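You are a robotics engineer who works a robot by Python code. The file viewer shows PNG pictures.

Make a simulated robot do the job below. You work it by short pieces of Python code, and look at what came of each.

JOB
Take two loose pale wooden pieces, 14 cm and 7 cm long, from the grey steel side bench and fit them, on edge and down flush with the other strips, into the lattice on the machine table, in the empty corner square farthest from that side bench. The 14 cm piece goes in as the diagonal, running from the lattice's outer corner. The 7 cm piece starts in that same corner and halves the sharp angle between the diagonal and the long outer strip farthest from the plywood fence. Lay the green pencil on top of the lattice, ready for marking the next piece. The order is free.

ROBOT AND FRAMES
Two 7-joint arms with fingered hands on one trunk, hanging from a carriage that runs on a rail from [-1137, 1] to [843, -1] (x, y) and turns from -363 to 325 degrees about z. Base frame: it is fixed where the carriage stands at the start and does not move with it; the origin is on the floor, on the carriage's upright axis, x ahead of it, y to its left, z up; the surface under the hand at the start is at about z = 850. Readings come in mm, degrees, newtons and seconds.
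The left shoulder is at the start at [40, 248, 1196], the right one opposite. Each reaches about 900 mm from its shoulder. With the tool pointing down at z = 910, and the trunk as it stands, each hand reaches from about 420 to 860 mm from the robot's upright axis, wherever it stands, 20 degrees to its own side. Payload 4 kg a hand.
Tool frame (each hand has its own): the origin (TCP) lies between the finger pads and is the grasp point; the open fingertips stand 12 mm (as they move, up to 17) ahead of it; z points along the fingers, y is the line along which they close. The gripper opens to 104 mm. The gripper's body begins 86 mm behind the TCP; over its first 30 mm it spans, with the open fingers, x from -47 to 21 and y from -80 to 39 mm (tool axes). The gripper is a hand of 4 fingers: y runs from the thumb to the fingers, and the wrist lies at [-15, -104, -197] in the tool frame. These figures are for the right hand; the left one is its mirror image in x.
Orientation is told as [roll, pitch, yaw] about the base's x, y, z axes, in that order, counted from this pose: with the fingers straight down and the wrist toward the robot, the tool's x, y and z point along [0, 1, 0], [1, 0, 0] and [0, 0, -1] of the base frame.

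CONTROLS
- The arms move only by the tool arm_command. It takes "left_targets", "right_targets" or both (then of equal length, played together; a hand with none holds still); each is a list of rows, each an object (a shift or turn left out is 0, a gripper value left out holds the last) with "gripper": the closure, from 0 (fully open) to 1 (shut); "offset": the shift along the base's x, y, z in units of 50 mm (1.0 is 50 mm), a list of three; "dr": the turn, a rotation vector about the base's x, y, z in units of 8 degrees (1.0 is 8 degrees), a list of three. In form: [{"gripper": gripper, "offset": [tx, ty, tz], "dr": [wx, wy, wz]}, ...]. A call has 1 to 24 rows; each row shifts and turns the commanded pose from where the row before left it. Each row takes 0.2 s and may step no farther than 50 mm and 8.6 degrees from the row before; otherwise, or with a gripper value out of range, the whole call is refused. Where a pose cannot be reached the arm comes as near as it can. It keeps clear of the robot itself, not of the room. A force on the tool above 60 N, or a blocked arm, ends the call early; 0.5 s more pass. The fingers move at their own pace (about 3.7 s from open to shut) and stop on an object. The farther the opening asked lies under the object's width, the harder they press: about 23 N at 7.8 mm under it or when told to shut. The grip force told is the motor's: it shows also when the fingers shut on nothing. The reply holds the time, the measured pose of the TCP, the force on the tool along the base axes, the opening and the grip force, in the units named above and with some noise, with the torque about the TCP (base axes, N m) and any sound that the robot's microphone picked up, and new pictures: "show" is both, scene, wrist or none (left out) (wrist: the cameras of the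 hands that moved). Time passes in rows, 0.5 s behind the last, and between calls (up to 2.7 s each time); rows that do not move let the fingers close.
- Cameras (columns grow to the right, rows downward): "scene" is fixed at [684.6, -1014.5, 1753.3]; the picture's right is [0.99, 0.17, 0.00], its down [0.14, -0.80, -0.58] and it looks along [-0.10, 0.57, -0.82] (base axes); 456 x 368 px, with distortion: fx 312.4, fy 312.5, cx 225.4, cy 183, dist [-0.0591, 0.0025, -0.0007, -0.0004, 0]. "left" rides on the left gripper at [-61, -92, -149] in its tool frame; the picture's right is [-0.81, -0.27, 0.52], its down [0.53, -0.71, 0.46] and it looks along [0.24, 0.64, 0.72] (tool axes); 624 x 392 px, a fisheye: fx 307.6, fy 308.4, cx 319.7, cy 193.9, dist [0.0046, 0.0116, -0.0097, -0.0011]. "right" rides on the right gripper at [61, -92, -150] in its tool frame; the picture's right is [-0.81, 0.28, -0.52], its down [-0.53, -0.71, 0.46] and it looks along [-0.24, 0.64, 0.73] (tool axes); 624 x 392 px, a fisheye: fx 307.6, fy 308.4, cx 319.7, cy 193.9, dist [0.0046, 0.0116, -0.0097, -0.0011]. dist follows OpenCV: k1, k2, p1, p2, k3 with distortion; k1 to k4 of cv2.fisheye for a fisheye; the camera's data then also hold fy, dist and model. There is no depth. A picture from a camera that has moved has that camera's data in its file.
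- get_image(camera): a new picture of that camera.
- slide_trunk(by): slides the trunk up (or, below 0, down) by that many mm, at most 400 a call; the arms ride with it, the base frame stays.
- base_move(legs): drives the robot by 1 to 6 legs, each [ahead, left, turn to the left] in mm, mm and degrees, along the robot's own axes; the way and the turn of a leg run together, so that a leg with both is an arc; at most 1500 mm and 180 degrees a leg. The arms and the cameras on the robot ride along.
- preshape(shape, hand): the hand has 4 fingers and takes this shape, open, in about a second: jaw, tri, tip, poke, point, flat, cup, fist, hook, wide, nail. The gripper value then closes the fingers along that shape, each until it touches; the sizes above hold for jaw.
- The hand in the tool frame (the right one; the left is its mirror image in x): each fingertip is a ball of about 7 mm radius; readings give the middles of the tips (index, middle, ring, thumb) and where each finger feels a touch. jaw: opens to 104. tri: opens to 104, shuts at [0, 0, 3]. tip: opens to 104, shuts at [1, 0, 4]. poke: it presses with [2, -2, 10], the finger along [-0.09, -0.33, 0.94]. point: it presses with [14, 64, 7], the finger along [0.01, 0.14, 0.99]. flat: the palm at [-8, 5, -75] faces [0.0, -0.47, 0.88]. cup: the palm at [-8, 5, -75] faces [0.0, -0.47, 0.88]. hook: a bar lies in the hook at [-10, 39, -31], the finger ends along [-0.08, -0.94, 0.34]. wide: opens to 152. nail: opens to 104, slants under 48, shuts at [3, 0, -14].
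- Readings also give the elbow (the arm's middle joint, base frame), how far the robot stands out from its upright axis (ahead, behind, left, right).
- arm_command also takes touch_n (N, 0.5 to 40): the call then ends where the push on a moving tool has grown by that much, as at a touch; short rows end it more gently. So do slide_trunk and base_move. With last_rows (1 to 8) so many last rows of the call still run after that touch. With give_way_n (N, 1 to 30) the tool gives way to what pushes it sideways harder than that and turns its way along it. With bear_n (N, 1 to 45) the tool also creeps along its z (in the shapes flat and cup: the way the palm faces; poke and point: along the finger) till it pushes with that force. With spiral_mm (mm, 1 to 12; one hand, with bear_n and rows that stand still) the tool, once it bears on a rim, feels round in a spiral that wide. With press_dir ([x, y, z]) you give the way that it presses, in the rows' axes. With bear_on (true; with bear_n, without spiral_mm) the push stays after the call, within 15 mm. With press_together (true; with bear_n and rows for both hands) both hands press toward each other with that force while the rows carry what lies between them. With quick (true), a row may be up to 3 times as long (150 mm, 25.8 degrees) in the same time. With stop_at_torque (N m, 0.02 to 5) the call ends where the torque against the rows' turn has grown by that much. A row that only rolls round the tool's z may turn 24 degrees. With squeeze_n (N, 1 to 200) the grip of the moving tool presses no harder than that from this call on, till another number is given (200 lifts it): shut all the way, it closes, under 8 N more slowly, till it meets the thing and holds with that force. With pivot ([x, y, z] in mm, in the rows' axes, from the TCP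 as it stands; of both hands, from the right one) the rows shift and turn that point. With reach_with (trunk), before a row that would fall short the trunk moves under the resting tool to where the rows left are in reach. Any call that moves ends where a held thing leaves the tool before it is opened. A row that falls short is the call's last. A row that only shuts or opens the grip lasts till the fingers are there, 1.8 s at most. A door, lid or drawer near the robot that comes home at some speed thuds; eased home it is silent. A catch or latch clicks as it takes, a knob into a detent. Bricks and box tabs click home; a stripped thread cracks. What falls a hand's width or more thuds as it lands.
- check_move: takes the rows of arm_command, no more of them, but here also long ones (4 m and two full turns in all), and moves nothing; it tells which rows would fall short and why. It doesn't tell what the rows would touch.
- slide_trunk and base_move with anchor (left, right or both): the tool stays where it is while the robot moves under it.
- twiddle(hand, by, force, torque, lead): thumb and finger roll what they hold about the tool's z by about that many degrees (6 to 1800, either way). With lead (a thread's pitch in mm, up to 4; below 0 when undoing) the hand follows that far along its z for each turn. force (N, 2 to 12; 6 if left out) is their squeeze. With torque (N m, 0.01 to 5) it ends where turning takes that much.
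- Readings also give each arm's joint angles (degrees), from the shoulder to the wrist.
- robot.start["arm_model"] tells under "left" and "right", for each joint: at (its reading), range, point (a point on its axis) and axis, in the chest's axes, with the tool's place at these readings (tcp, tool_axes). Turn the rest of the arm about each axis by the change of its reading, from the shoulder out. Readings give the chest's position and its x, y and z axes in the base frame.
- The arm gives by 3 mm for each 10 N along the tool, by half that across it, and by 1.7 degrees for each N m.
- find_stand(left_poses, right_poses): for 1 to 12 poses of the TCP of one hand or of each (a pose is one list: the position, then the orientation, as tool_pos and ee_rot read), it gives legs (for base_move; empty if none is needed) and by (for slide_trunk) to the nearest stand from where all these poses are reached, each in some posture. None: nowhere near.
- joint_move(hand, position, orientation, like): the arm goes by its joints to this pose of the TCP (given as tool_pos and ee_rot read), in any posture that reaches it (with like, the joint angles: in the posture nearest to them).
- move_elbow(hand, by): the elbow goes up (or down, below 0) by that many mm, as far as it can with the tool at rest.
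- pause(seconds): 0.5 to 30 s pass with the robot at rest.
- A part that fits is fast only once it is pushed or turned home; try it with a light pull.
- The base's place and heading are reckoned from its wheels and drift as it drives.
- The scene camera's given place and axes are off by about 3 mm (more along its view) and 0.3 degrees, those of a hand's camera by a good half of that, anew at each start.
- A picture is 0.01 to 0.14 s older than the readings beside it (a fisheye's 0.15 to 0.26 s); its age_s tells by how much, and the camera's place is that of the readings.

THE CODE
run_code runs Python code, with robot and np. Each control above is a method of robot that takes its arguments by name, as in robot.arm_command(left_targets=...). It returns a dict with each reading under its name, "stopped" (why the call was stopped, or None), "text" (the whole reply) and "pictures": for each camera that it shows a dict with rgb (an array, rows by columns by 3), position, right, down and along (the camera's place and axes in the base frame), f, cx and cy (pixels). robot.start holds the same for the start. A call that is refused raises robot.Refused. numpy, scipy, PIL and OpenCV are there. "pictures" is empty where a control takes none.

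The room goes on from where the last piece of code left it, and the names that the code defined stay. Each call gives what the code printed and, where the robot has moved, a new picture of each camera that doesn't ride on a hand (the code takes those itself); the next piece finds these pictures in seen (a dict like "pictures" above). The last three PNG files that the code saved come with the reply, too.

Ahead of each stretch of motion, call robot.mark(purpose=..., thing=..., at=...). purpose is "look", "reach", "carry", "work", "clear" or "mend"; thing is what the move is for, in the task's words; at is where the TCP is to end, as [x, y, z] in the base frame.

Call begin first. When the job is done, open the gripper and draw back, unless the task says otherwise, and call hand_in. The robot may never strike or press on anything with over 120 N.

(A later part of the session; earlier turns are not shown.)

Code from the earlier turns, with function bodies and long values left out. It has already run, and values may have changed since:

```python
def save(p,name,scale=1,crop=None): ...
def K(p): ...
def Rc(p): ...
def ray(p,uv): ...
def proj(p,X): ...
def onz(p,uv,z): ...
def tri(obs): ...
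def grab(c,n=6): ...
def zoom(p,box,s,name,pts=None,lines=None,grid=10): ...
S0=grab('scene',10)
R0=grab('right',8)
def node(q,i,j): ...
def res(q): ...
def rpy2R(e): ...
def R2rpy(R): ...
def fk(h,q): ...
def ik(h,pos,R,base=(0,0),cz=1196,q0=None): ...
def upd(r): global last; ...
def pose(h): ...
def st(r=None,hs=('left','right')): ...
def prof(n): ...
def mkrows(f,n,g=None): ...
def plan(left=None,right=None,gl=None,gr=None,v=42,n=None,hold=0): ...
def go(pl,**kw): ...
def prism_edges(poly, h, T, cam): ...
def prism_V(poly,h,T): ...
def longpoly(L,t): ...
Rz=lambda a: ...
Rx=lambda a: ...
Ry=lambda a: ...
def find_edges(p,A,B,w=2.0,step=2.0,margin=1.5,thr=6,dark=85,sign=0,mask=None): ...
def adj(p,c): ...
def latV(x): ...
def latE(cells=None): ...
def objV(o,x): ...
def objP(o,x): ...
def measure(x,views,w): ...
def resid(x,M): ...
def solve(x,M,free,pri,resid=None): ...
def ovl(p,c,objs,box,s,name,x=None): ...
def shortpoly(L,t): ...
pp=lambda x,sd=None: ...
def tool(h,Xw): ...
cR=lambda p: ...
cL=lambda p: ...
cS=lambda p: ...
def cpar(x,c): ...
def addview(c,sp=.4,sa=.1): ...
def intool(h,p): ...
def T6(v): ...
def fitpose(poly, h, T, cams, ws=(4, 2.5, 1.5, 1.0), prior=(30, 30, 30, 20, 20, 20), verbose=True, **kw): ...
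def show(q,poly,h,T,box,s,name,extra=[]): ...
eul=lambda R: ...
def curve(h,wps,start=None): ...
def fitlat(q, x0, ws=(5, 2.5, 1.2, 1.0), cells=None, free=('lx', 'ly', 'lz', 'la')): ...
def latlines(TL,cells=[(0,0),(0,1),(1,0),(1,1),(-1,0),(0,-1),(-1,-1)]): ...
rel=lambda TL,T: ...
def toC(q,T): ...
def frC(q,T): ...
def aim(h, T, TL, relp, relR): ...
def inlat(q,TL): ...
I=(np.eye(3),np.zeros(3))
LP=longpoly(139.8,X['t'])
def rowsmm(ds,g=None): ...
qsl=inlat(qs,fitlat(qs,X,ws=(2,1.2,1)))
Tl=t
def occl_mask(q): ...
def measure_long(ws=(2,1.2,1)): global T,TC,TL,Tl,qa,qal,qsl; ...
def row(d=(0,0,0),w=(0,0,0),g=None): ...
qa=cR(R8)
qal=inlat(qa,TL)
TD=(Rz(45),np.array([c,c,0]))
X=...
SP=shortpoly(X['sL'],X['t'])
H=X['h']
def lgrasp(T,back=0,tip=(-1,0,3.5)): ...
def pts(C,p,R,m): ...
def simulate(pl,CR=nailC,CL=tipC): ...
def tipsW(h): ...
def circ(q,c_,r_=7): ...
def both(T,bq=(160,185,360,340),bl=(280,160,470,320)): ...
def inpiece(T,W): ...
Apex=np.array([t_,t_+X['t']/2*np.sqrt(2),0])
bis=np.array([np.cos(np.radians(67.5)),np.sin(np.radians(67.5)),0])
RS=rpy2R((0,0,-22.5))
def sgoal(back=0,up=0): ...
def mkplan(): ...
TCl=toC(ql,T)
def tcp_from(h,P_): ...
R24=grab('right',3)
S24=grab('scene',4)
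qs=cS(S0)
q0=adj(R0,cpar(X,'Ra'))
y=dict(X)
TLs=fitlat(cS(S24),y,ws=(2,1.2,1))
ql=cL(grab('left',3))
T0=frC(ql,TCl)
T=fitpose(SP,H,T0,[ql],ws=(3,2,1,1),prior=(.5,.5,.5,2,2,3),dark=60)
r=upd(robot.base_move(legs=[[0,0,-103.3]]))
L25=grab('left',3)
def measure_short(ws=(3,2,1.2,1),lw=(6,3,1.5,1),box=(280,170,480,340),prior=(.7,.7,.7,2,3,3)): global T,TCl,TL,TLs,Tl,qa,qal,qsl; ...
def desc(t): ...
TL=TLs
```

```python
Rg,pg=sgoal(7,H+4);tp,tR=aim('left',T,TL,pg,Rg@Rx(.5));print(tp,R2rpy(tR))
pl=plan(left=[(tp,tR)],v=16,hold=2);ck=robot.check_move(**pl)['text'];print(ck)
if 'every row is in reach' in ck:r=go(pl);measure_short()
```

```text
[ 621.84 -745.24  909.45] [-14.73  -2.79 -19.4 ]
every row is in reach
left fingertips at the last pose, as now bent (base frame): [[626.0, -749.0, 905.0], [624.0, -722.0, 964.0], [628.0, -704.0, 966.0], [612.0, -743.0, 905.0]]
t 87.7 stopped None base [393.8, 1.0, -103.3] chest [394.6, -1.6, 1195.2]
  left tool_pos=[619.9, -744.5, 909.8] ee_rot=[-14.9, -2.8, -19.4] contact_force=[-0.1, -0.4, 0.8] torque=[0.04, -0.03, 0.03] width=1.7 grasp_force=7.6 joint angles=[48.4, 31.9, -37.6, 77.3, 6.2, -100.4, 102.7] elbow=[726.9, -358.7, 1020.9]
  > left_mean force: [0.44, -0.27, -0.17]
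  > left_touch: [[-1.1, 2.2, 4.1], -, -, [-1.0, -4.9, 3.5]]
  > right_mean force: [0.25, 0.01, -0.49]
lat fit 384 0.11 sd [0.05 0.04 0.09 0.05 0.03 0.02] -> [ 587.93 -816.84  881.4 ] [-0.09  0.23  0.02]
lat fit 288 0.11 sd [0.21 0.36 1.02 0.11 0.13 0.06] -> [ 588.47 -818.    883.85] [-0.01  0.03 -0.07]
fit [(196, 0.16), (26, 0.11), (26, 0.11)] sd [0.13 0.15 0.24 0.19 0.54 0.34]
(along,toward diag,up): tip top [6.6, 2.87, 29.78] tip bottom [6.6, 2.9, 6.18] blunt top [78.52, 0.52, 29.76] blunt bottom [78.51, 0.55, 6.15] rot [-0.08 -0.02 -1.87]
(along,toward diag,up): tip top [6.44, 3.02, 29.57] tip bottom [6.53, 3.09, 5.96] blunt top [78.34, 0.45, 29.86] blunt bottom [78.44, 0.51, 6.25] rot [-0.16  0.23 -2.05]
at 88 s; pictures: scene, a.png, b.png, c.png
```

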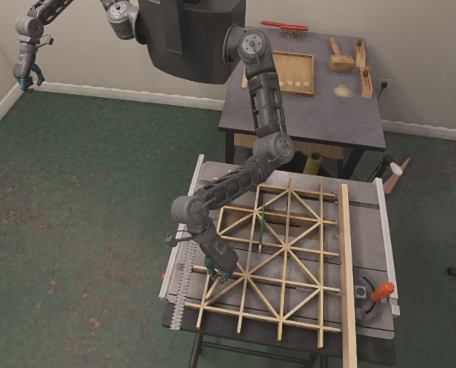

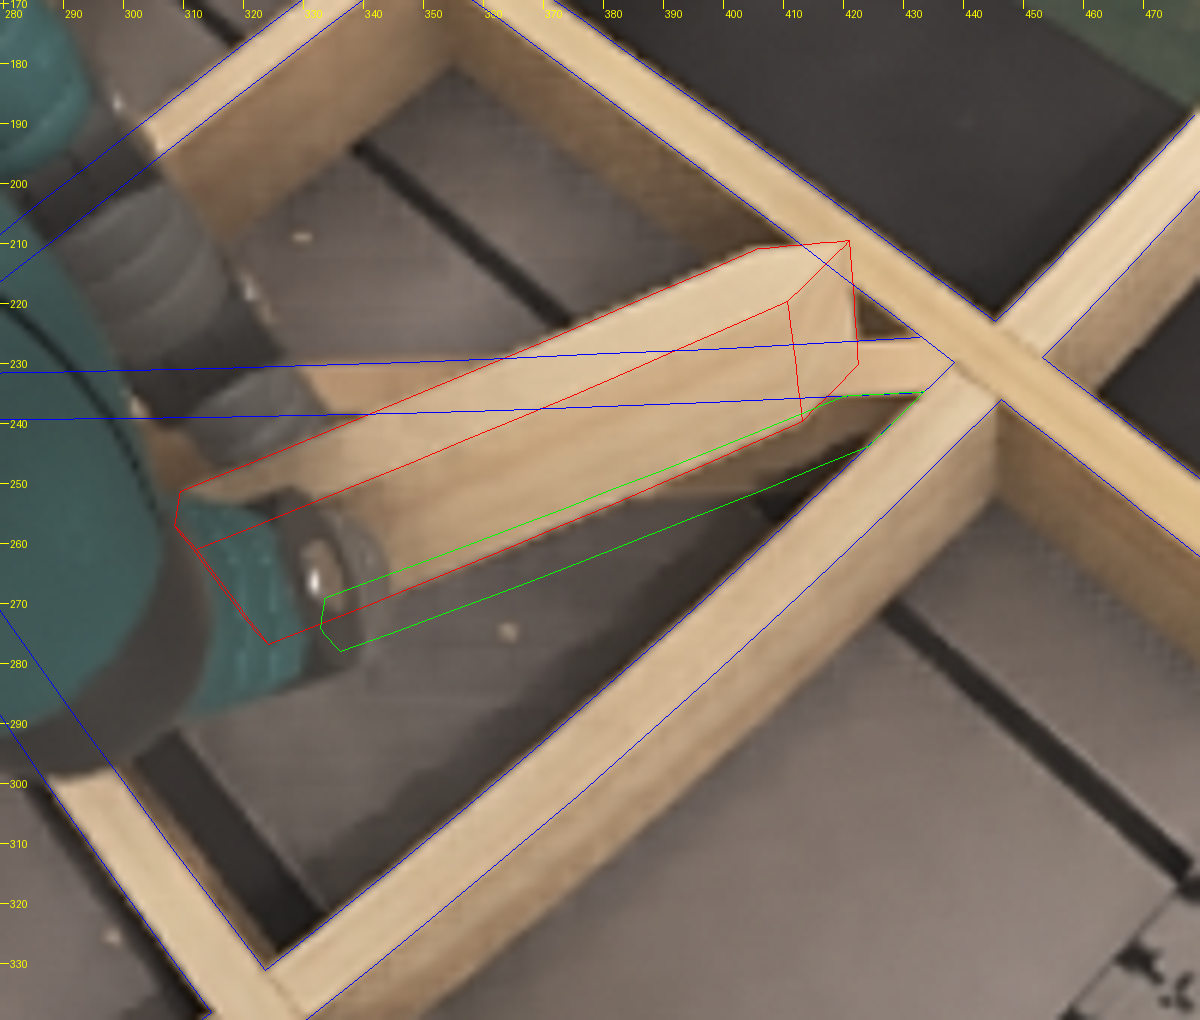

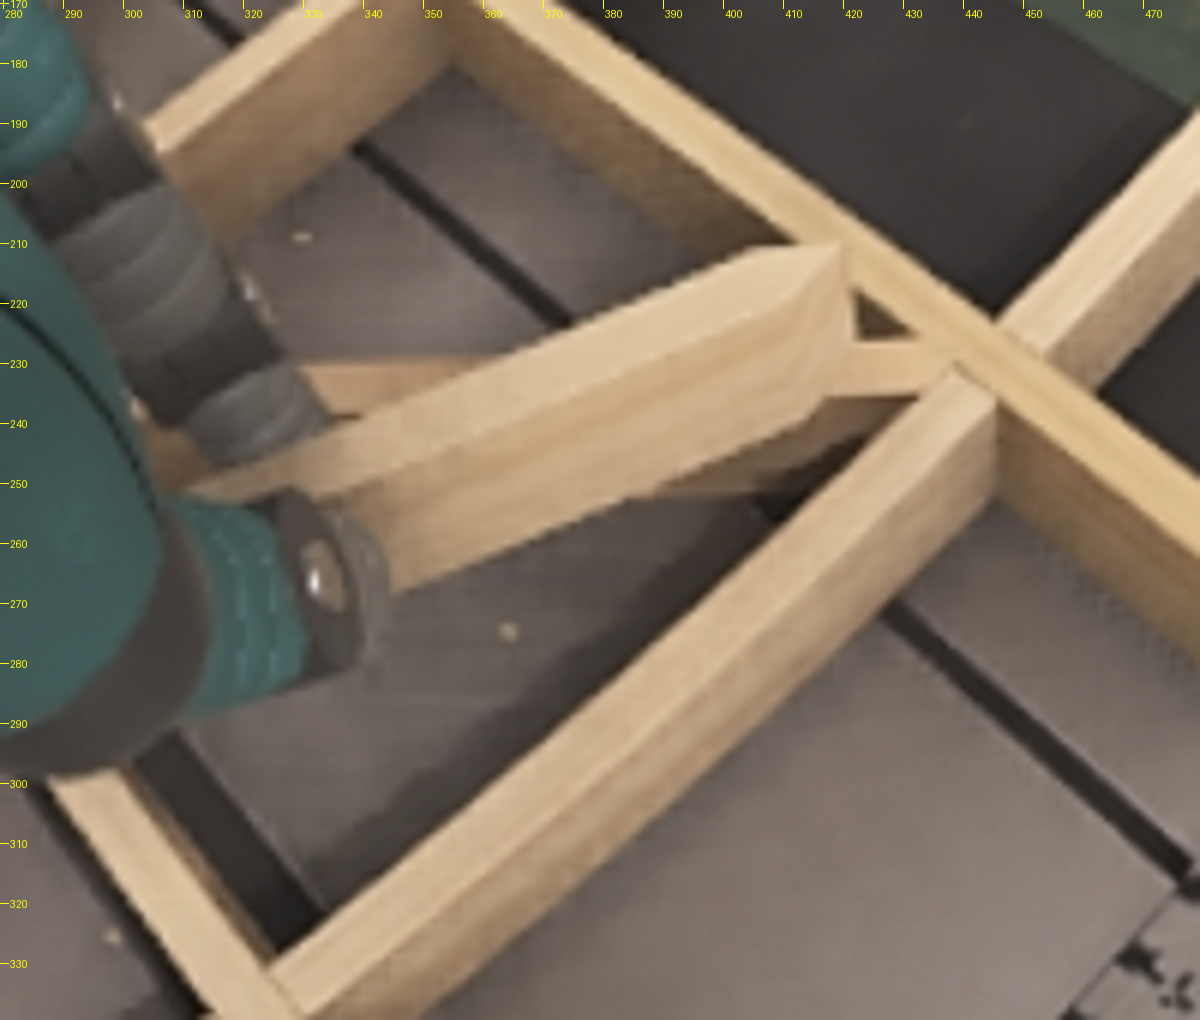

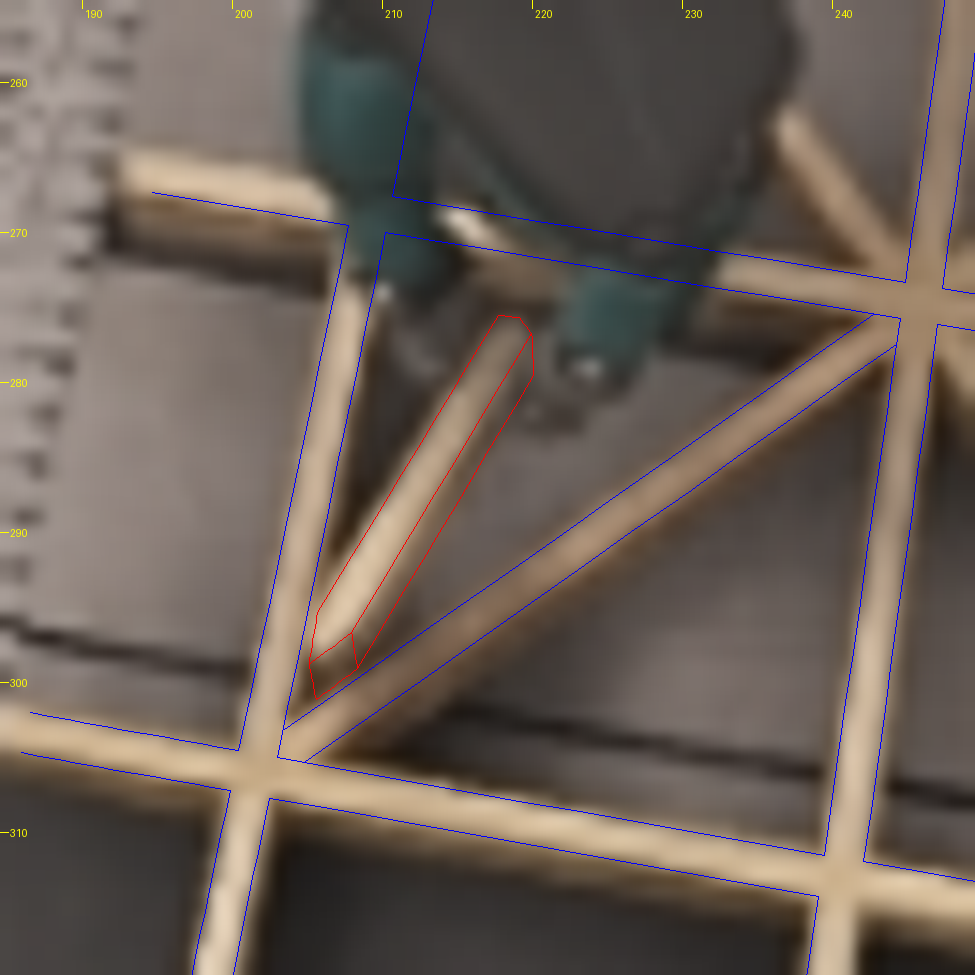

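```python
robot.mark(purpose='work',thing='7 cm wooden piece',at=[617,-751,880])
def wp(back,up):
    Rg,pg=sgoal(back,up);return aim('left',T,TL,pg,Rg)
a=wp(7,H+3);b=wp(5.5,2.5)
pl=plan(left=[a],n=2);pl['left_targets']+=[row((b[0]-a[0])*k) for k in (.1,.15,.2,.2,.2,.15)]+[row(),row()]
r=go(pl,touch_n=2.5);measure_short()
```

```text
t 89.9 stopped None base [393.8, 1.0, -103.3] chest [394.6, -1.7, 1195.2]
  left tool_pos=[619.7, -745.6, 880.6] ee_rot=[-14.8, -2.8, -21.1] contact_force=[-0.1, 0.5, -0.5] torque=[-0.03, -0.02, -0.03] width=1.7 grasp_force=7.3 joint angles=[45.9, 31.8, -37.8, 76.4, 5.7, -96.5, 102.9] elbow=[727.6, -348.2, 1016.2]
  > left_mean force: [0.19, -0.02, 0.33]
  > left_touch: [[-1.2, 1.4, 4.0], -, -, [-1.2, -4.8, 3.5]]
  > right_mean force: [-0.01, 0.03, 0.16]
lat fit 445 0.1 sd [0.05 0.04 0.07 0.04 0.02 0.02] -> [ 588.29 -817.93  883.48] [-0.16  0.01 -0.11]
lat fit 289 0.1 sd [0.21 0.36 1.02 0.11 0.13 0.06] -> [ 588.47 -818.04  883.83] [ 0.02  0.03 -0.06]
fit [(158, 0.14), (20, 0.21), (20, 0.21)] sd [0.2  0.19 0.29 0.29 0.63 0.39]
(along,toward diag,up): tip top [6.7, 0.25, 0.59] tip bottom [6.73, 0.29, -23.01] blunt top [78.65, -0.09, 0.68] blunt bottom [78.68, -0.05, -22.93] rot [-0.09  0.07 -0.27]
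(along,toward diag,up): tip top [6.85, 0.11, 0.82] tip bottom [6.77, 0.16, -22.79] blunt top [78.81, 0.0, 0.55] blunt bottom [78.72, 0.06, -23.05] rot [-0.13 -0.21 -0.08]
at 90 s; pictures: scene, a.png, b.png, c.png
```

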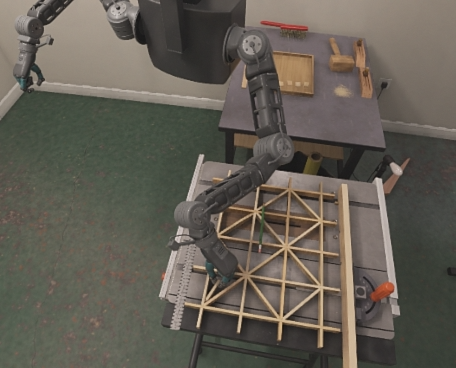

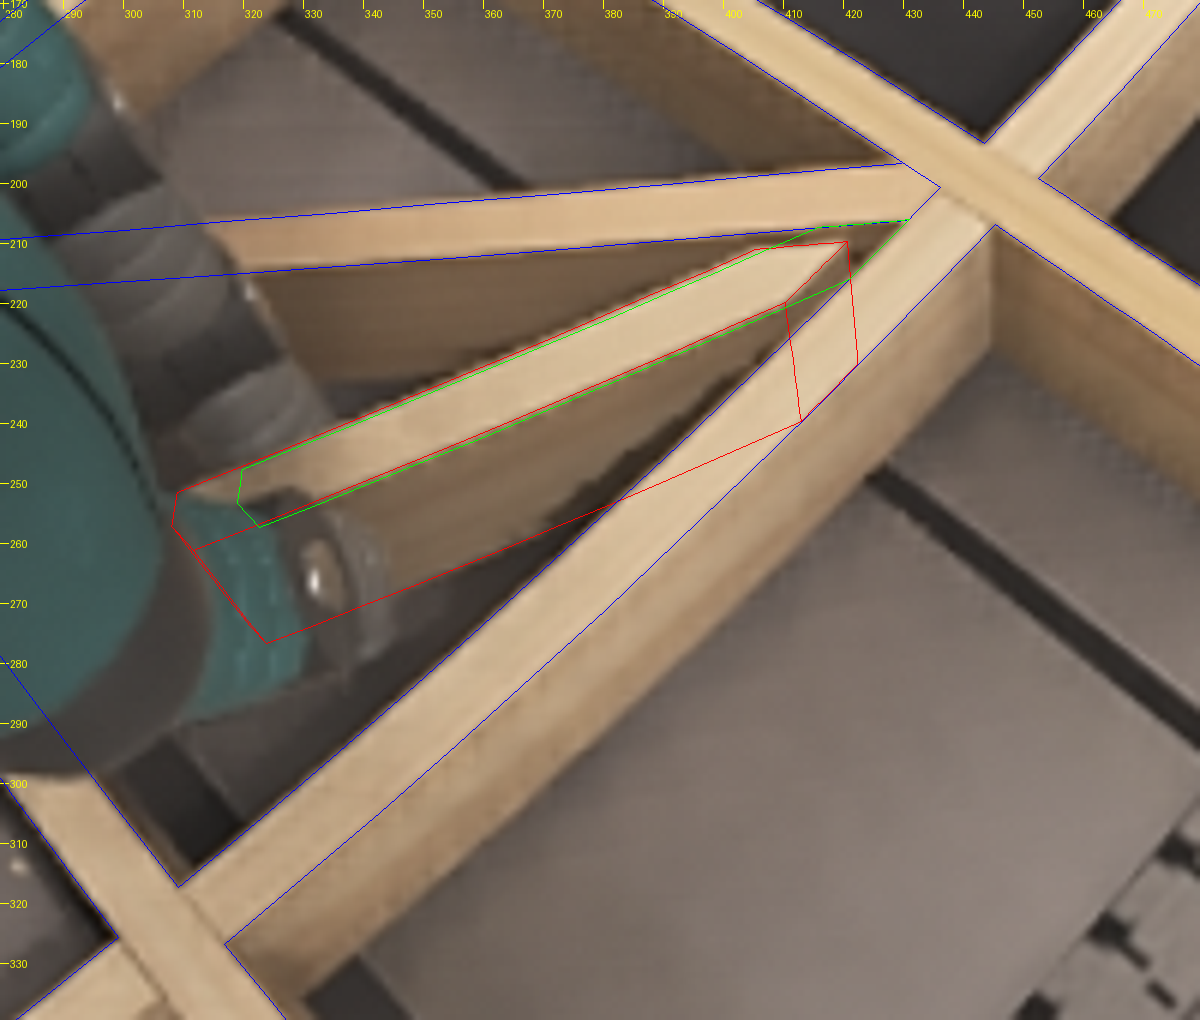

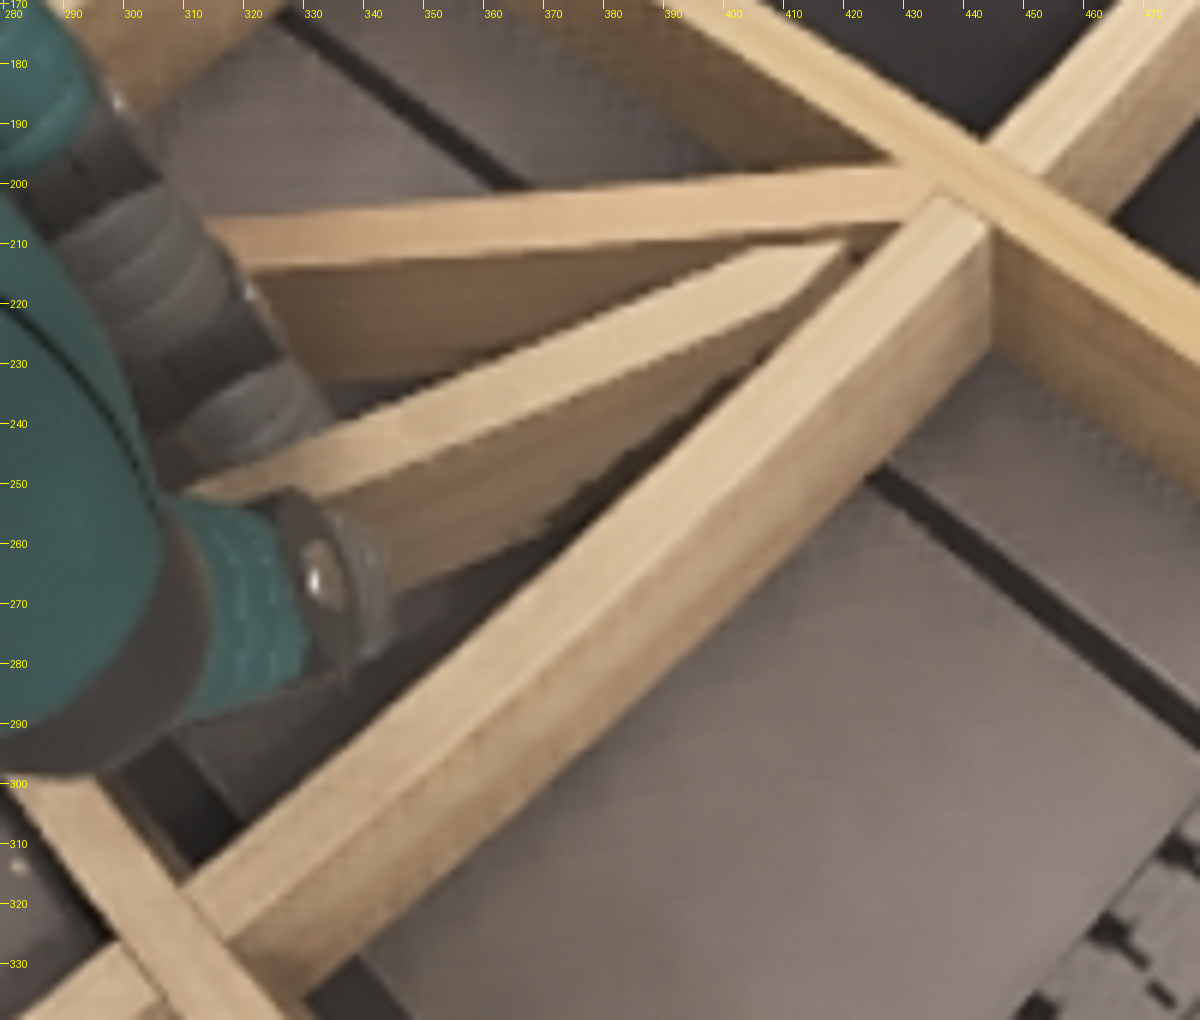

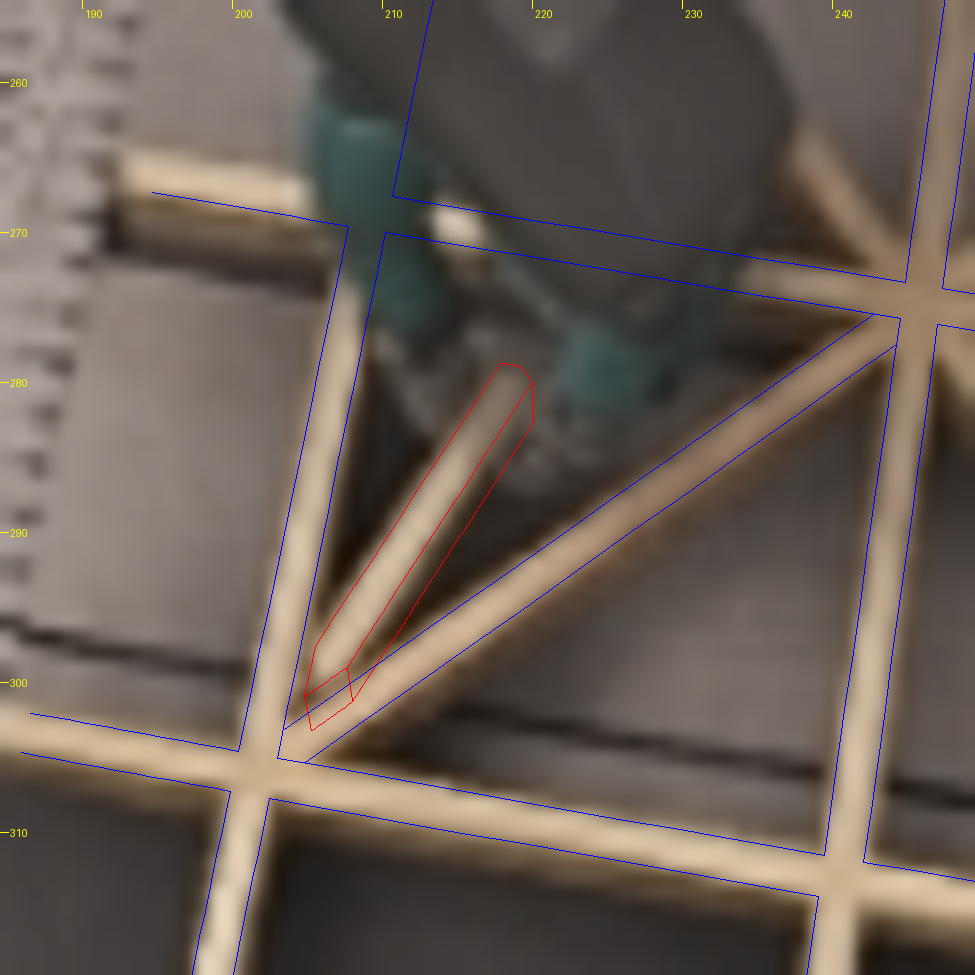

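```python
bw=TL[0]@bis
r=go({'left_targets':[row(-bw*k) for k in (1.2,1.5,1.5,1.2,.8,.6)]+[row(),row()]},touch_n=2);measure_short()
```

```text
t 91.7 stopped None base [393.8, 1.0, -103.3] chest [394.7, -1.6, 1195.2]
  left tool_pos=[617.7, -750.2, 880.9] ee_rot=[-14.8, -2.8, -21.1] contact_force=[0.2, -0.1, 0.3] torque=[0.01, -0.05, 0.01] width=2.3 grasp_force=7.5 joint angles=[46.9, 30.9, -38.0, 74.5, 5.4, -95.9, 102.6] elbow=[719.3, -350.9, 1014.8]
  > left_mean force: [0.16, 0.04, 0.0]
  > left_touch: [[-1.2, 1.6, 3.5], -, -, [0.0, -4.6, 3.4]]
  > right_mean force: [0.04, -0.55, -0.42]
lat fit 420 0.11 sd [0.05 0.04 0.07 0.04 0.02 0.02] -> [ 588.03 -817.98  884.1 ] [-0.21  0.1  -0.1 ]
lat fit 285 0.1 sd [0.21 0.36 1.04 0.11 0.13 0.06] -> [ 588.43 -818.06  883.99] [-0.01  0.03 -0.07]
fit [(150, 0.13), (24, 0.19), (24, 0.19)] sd [0.2  0.22 0.28 0.37 0.66 0.42]
(along,toward diag,up): tip top [0.77, -0.61, 1.73] tip bottom [0.35, -0.37, -21.87] blunt top [72.71, -0.04, 0.45] blunt bottom [72.29, 0.21, -23.15] rot [-0.6  -1.02  0.46]
(along,toward diag,up): tip top [1.02, -0.14, 0.96] tip bottom [0.89, 0.5, -22.63] blunt top [72.97, -0.1, 0.56] blunt bottom [72.84, 0.55, -23.03] rot [-1.57 -0.32  0.04]
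at 92 s; pictures: scene, a.png, b.png, c.png
```

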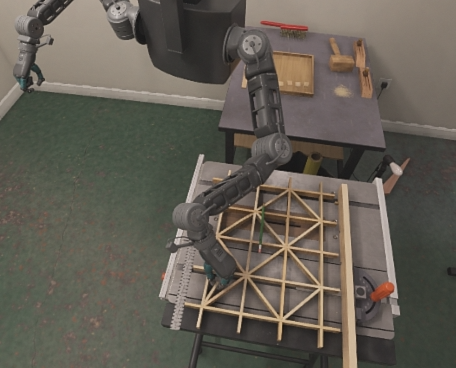

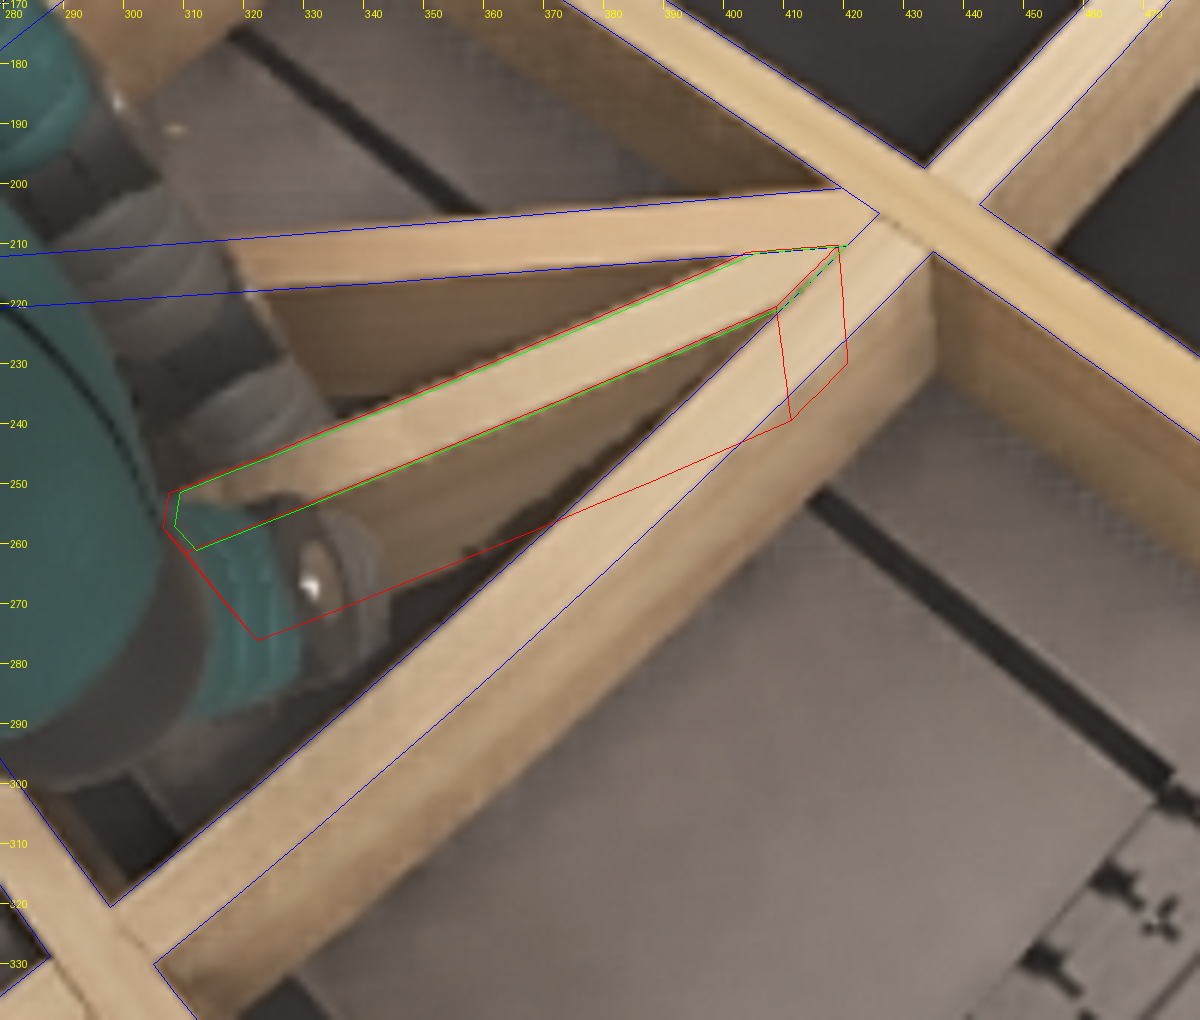

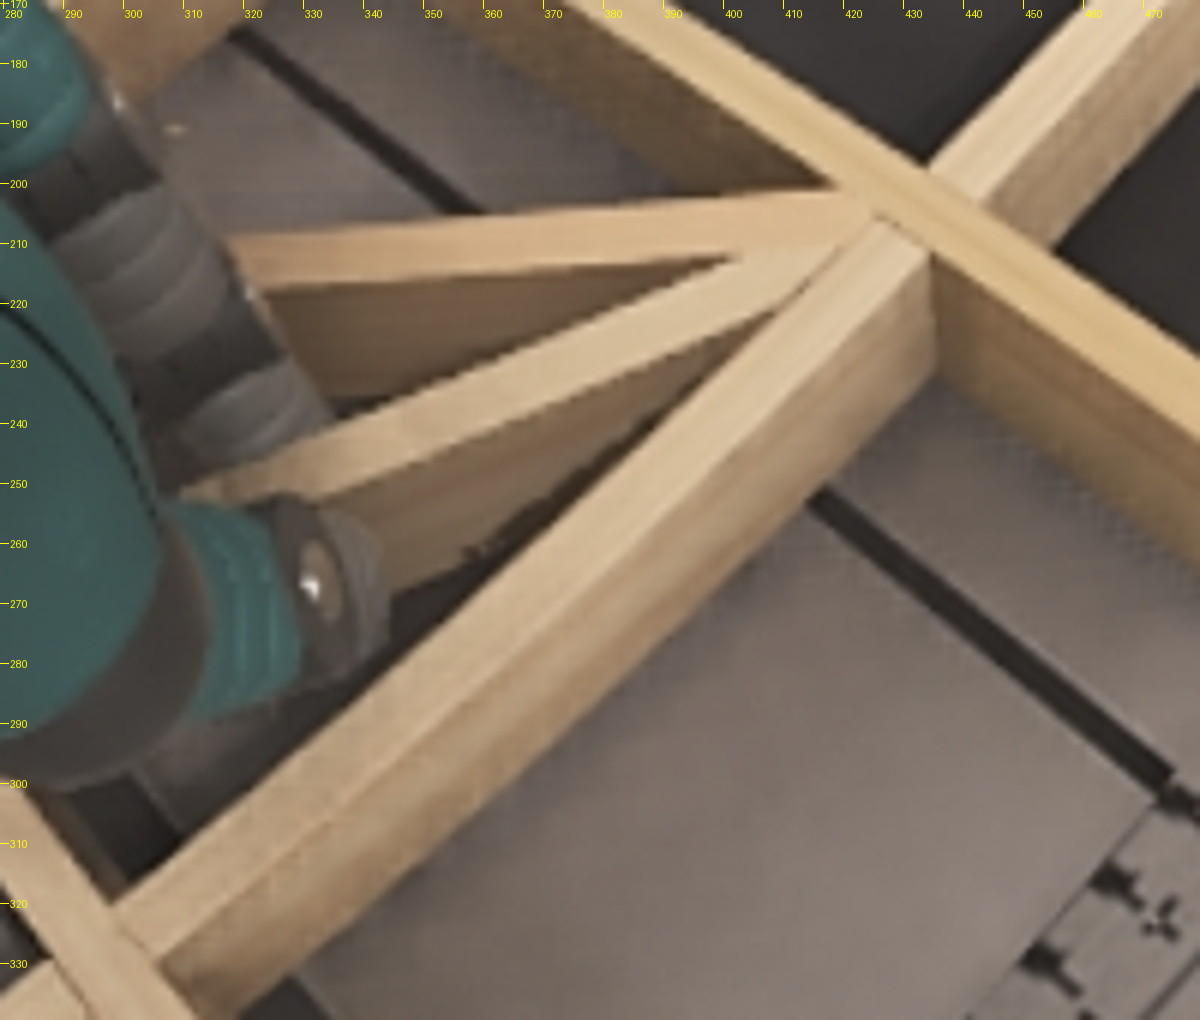

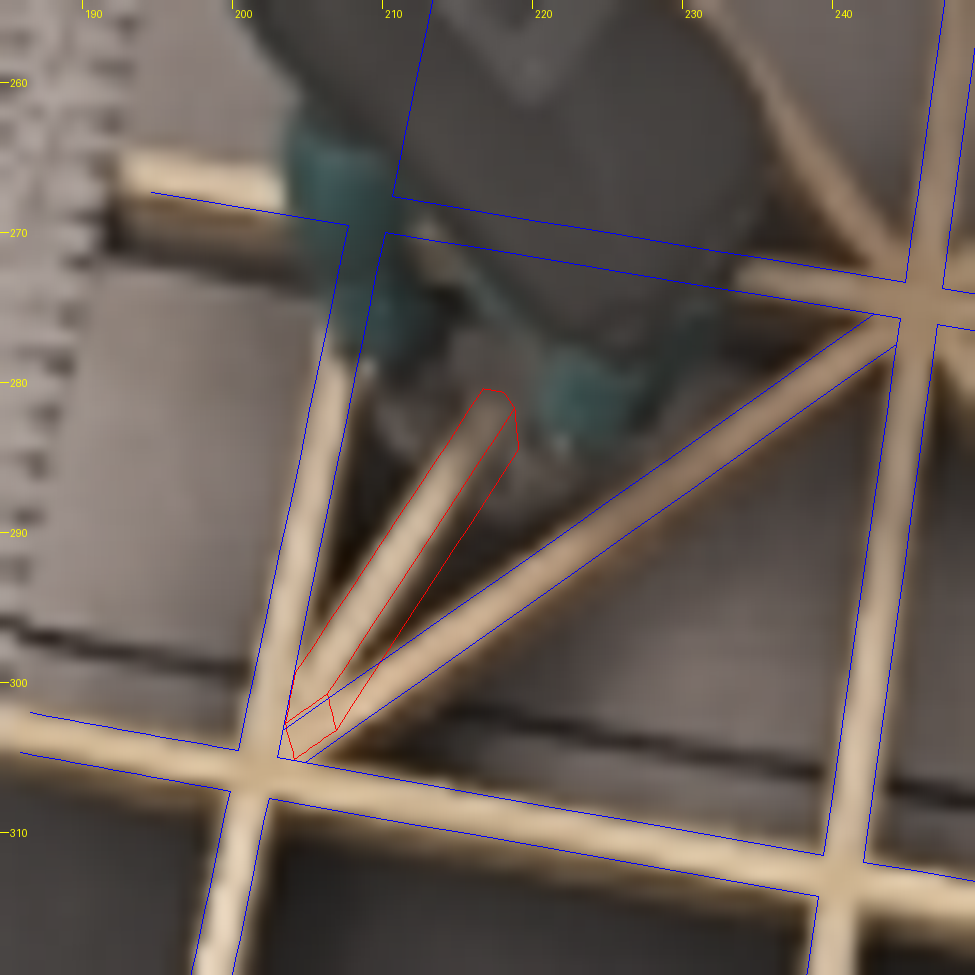

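```python
r=go({'left_targets':[row(-bw*.15+[0,0,-.5]),row(-bw*.25+[0,0,-.4]),row(-bw*.3+[0,0,-.2]),row(),row(),row()]},touch_n=2.5);measure_short()
```

```text
t 93.1 stopped None base [393.8, 1.0, -103.3] chest [394.7, -1.6, 1195.2]
  left tool_pos=[616.6, -752.4, 880.9] ee_rot=[-14.8, -2.8, -21.1] contact_force=[-0.1, -0.4, 1.4] torque=[-0.03, -0.04, 0.04] width=2.6 grasp_force=7.2 joint angles=[47.0, 30.8, -38.1, 74.2, 5.4, -95.7, 102.6] elbow=[719.3, -350.9, 1014.8]
  > left_mean force: [0.38, 0.76, 0.83]
  > left_touch: [[-1.1, 2.6, 4.1], -, -, [-0.2, -4.7, 2.9]]
  > right_mean force: [0.03, 0.06, 0.18]
lat fit 430 0.1 sd [0.05 0.04 0.07 0.04 0.02 0.02] -> [ 588.7  -816.57  882.29] [-0.09  0.08 -0.14]
lat fit 284 0.11 sd [0.21 0.36 1.05 0.11 0.13 0.06] -> [ 588.4  -818.13  884.08] [-0.01  0.03 -0.06]
fit [(150, 0.13), (23, 0.16), (23, 0.16)] sd [0.18 0.19 0.28 0.36 0.64 0.39]
(along,toward diag,up): tip top [0.65, -0.07, 0.43] tip bottom [0.38, 0.73, -23.16] blunt top [72.6, 0.62, -0.36] blunt bottom [72.33, 1.42, -23.95] rot [-1.94 -0.63  0.55]
(along,toward diag,up): tip top [0.69, -0.08, 0.43] tip bottom [0.37, 0.8, -23.16] blunt top [72.63, 0.73, -0.52] blunt bottom [72.31, 1.61, -24.1] rot [-2.15 -0.75  0.64]
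at 93 s; pictures: scene, a.png, b.png, c.png
```

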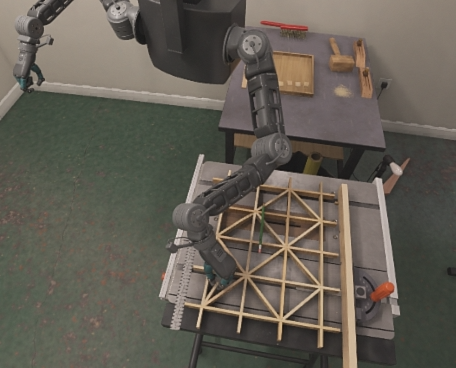

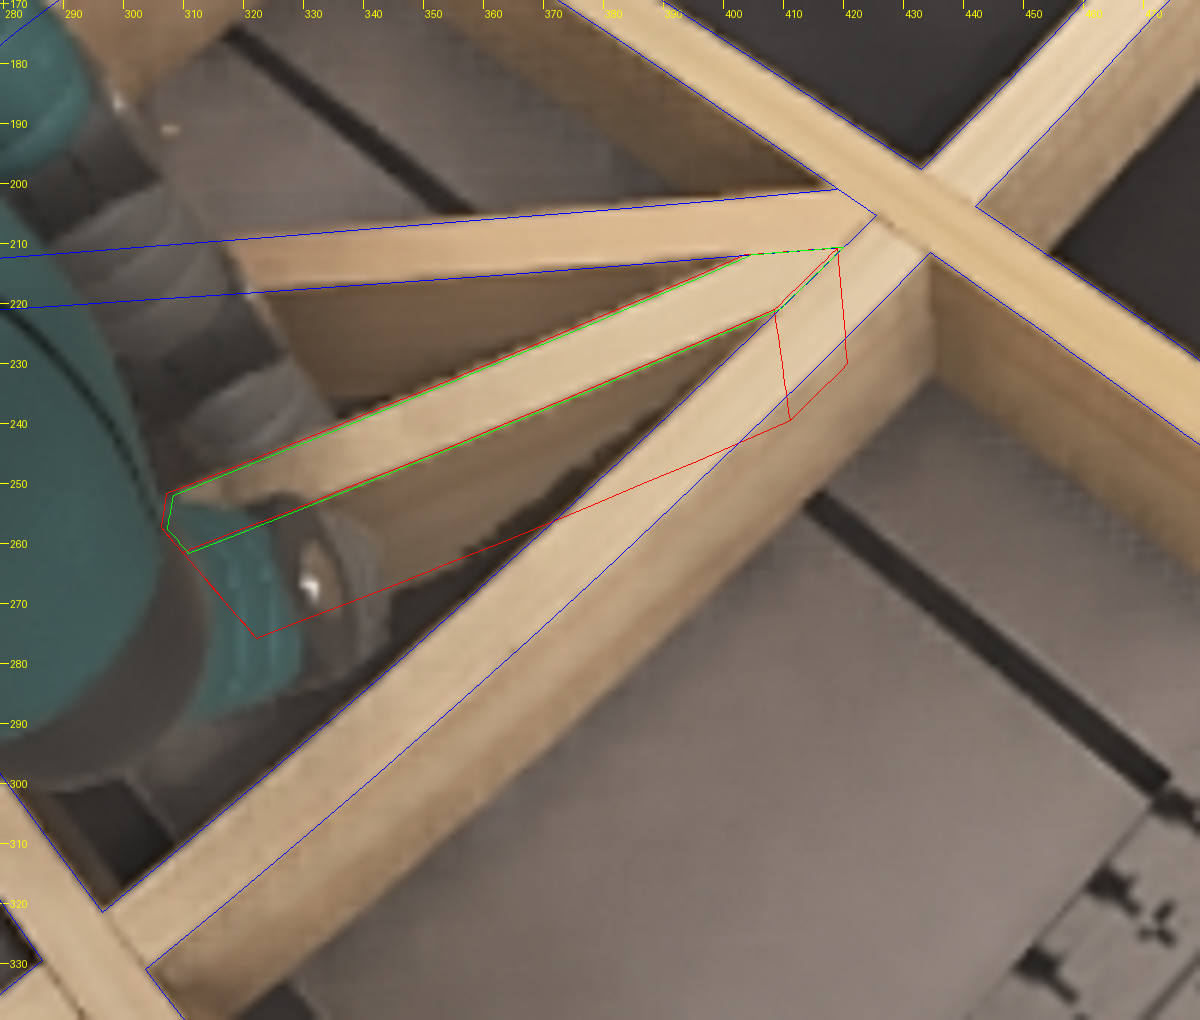

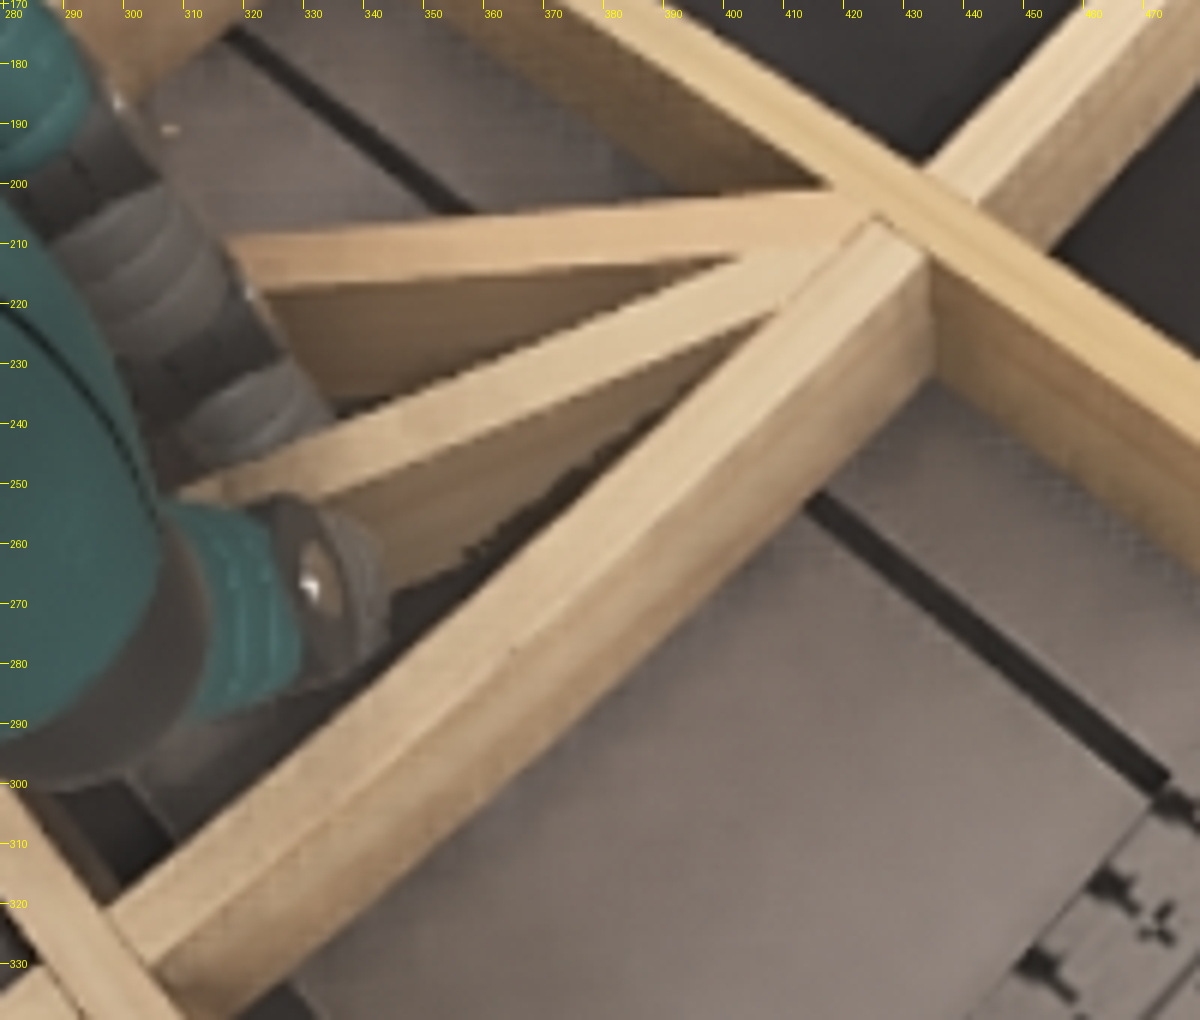

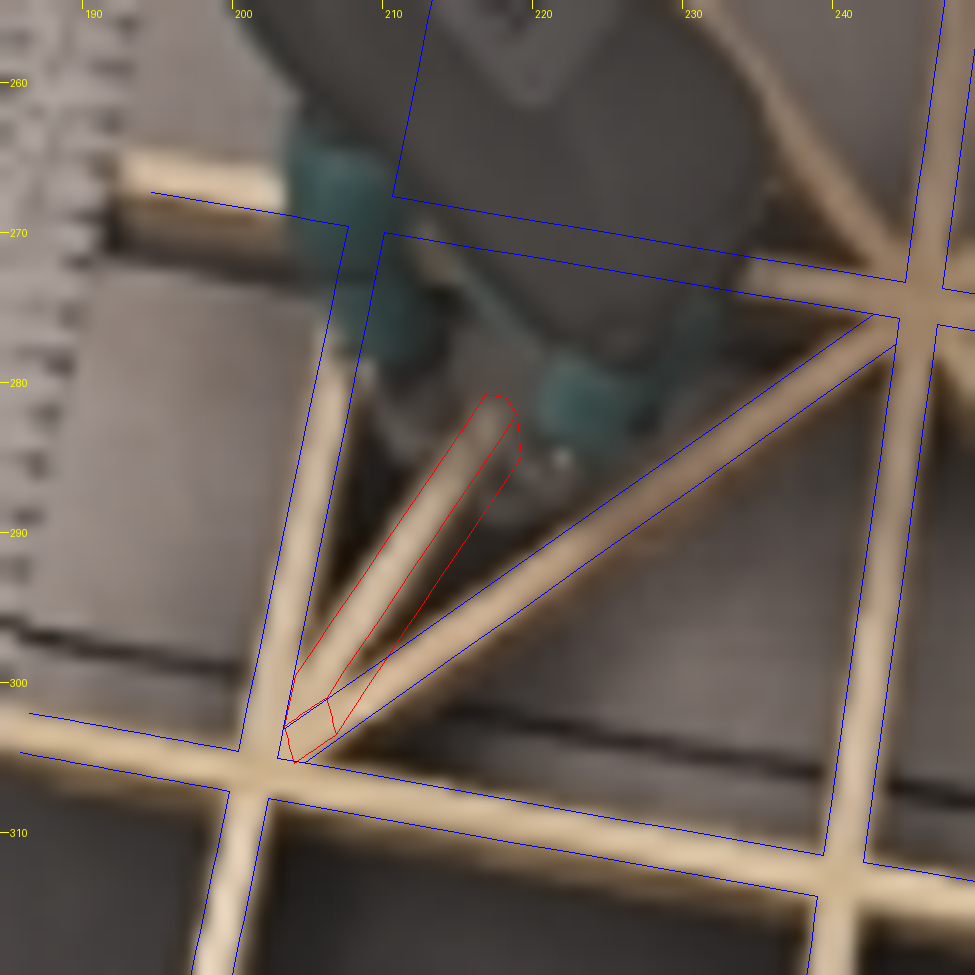

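```python
robot.mark(purpose='clear',thing='7 cm wooden piece',at=[628,-725,975])
r=go({'left_targets':[row(g=1-13/104),row(),row()]});print(r['left_fingertips']);measure_short()
print(inpiece(T,tipsW('left')[[0,3]]))
```

```text
t 94.5 stopped None base [393.8, 1.0, -103.3] chest [394.6, -1.6, 1195.2]
  left tool_pos=[616.2, -752.3, 880.5] ee_rot=[-14.8, -2.6, -21.3] contact_force=[0.1, -0.2, -1.1] torque=[-0.02, -0.01, 0.01] width=12.3 grasp_force=0.1 joint angles=[47.0, 30.8, -38.1, 74.1, 5.4, -95.6, 102.6] elbow=[717.4, -352.9, 1015.9]
  > left_mean force: [-0.38, 0.08, 0.27]
  > left_touch: [[-3.2, 24.0, -1.3], -, -, -]
  > right_mean force: [0.13, -0.25, 0.0]
[[-0.9, 13.5, 4.2], [7.8, -3.5, -52.8], [25.1, -7.3, -58.3], [0.1, -13.9, 2.6]]
lat fit 426 0.11 sd [0.05 0.04 0.07 0.04 0.02 0.02] -> [ 588.76 -816.53  882.37] [-0.1   0.08 -0.14]
lat fit 283 0.1 sd [0.21 0.36 1.04 0.11 0.13 0.06] -> [ 588.42 -818.15  884.1 ] [-0.02  0.02 -0.06]
fit [(159, 0.14), (29, 0.13), (29, 0.13)] sd [0.17 0.18 0.26 0.34 0.6  0.36]
(along,toward diag,up): tip top [0.86, 0.21, -0.03] tip bottom [0.64, 1.0, -23.62] blunt top [72.81, 0.58, -0.71] blunt bottom [72.58, 1.37, -24.3] rot [-1.93 -0.54  0.3 ]
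(along,toward diag,up): tip top [0.76, 0.42, -0.37] tip bottom [0.87, 1.22, -23.96] blunt top [72.71, 0.16, -0.03] blunt bottom [72.82, 0.97, -23.62] rot [-1.95  0.27 -0.2 ]
[[ 58.18  13.89   5.3 ]
 [ 59.01 -13.55   4.34]]
at 95 s; pictures: scene, a.png, b.png, c.png
```

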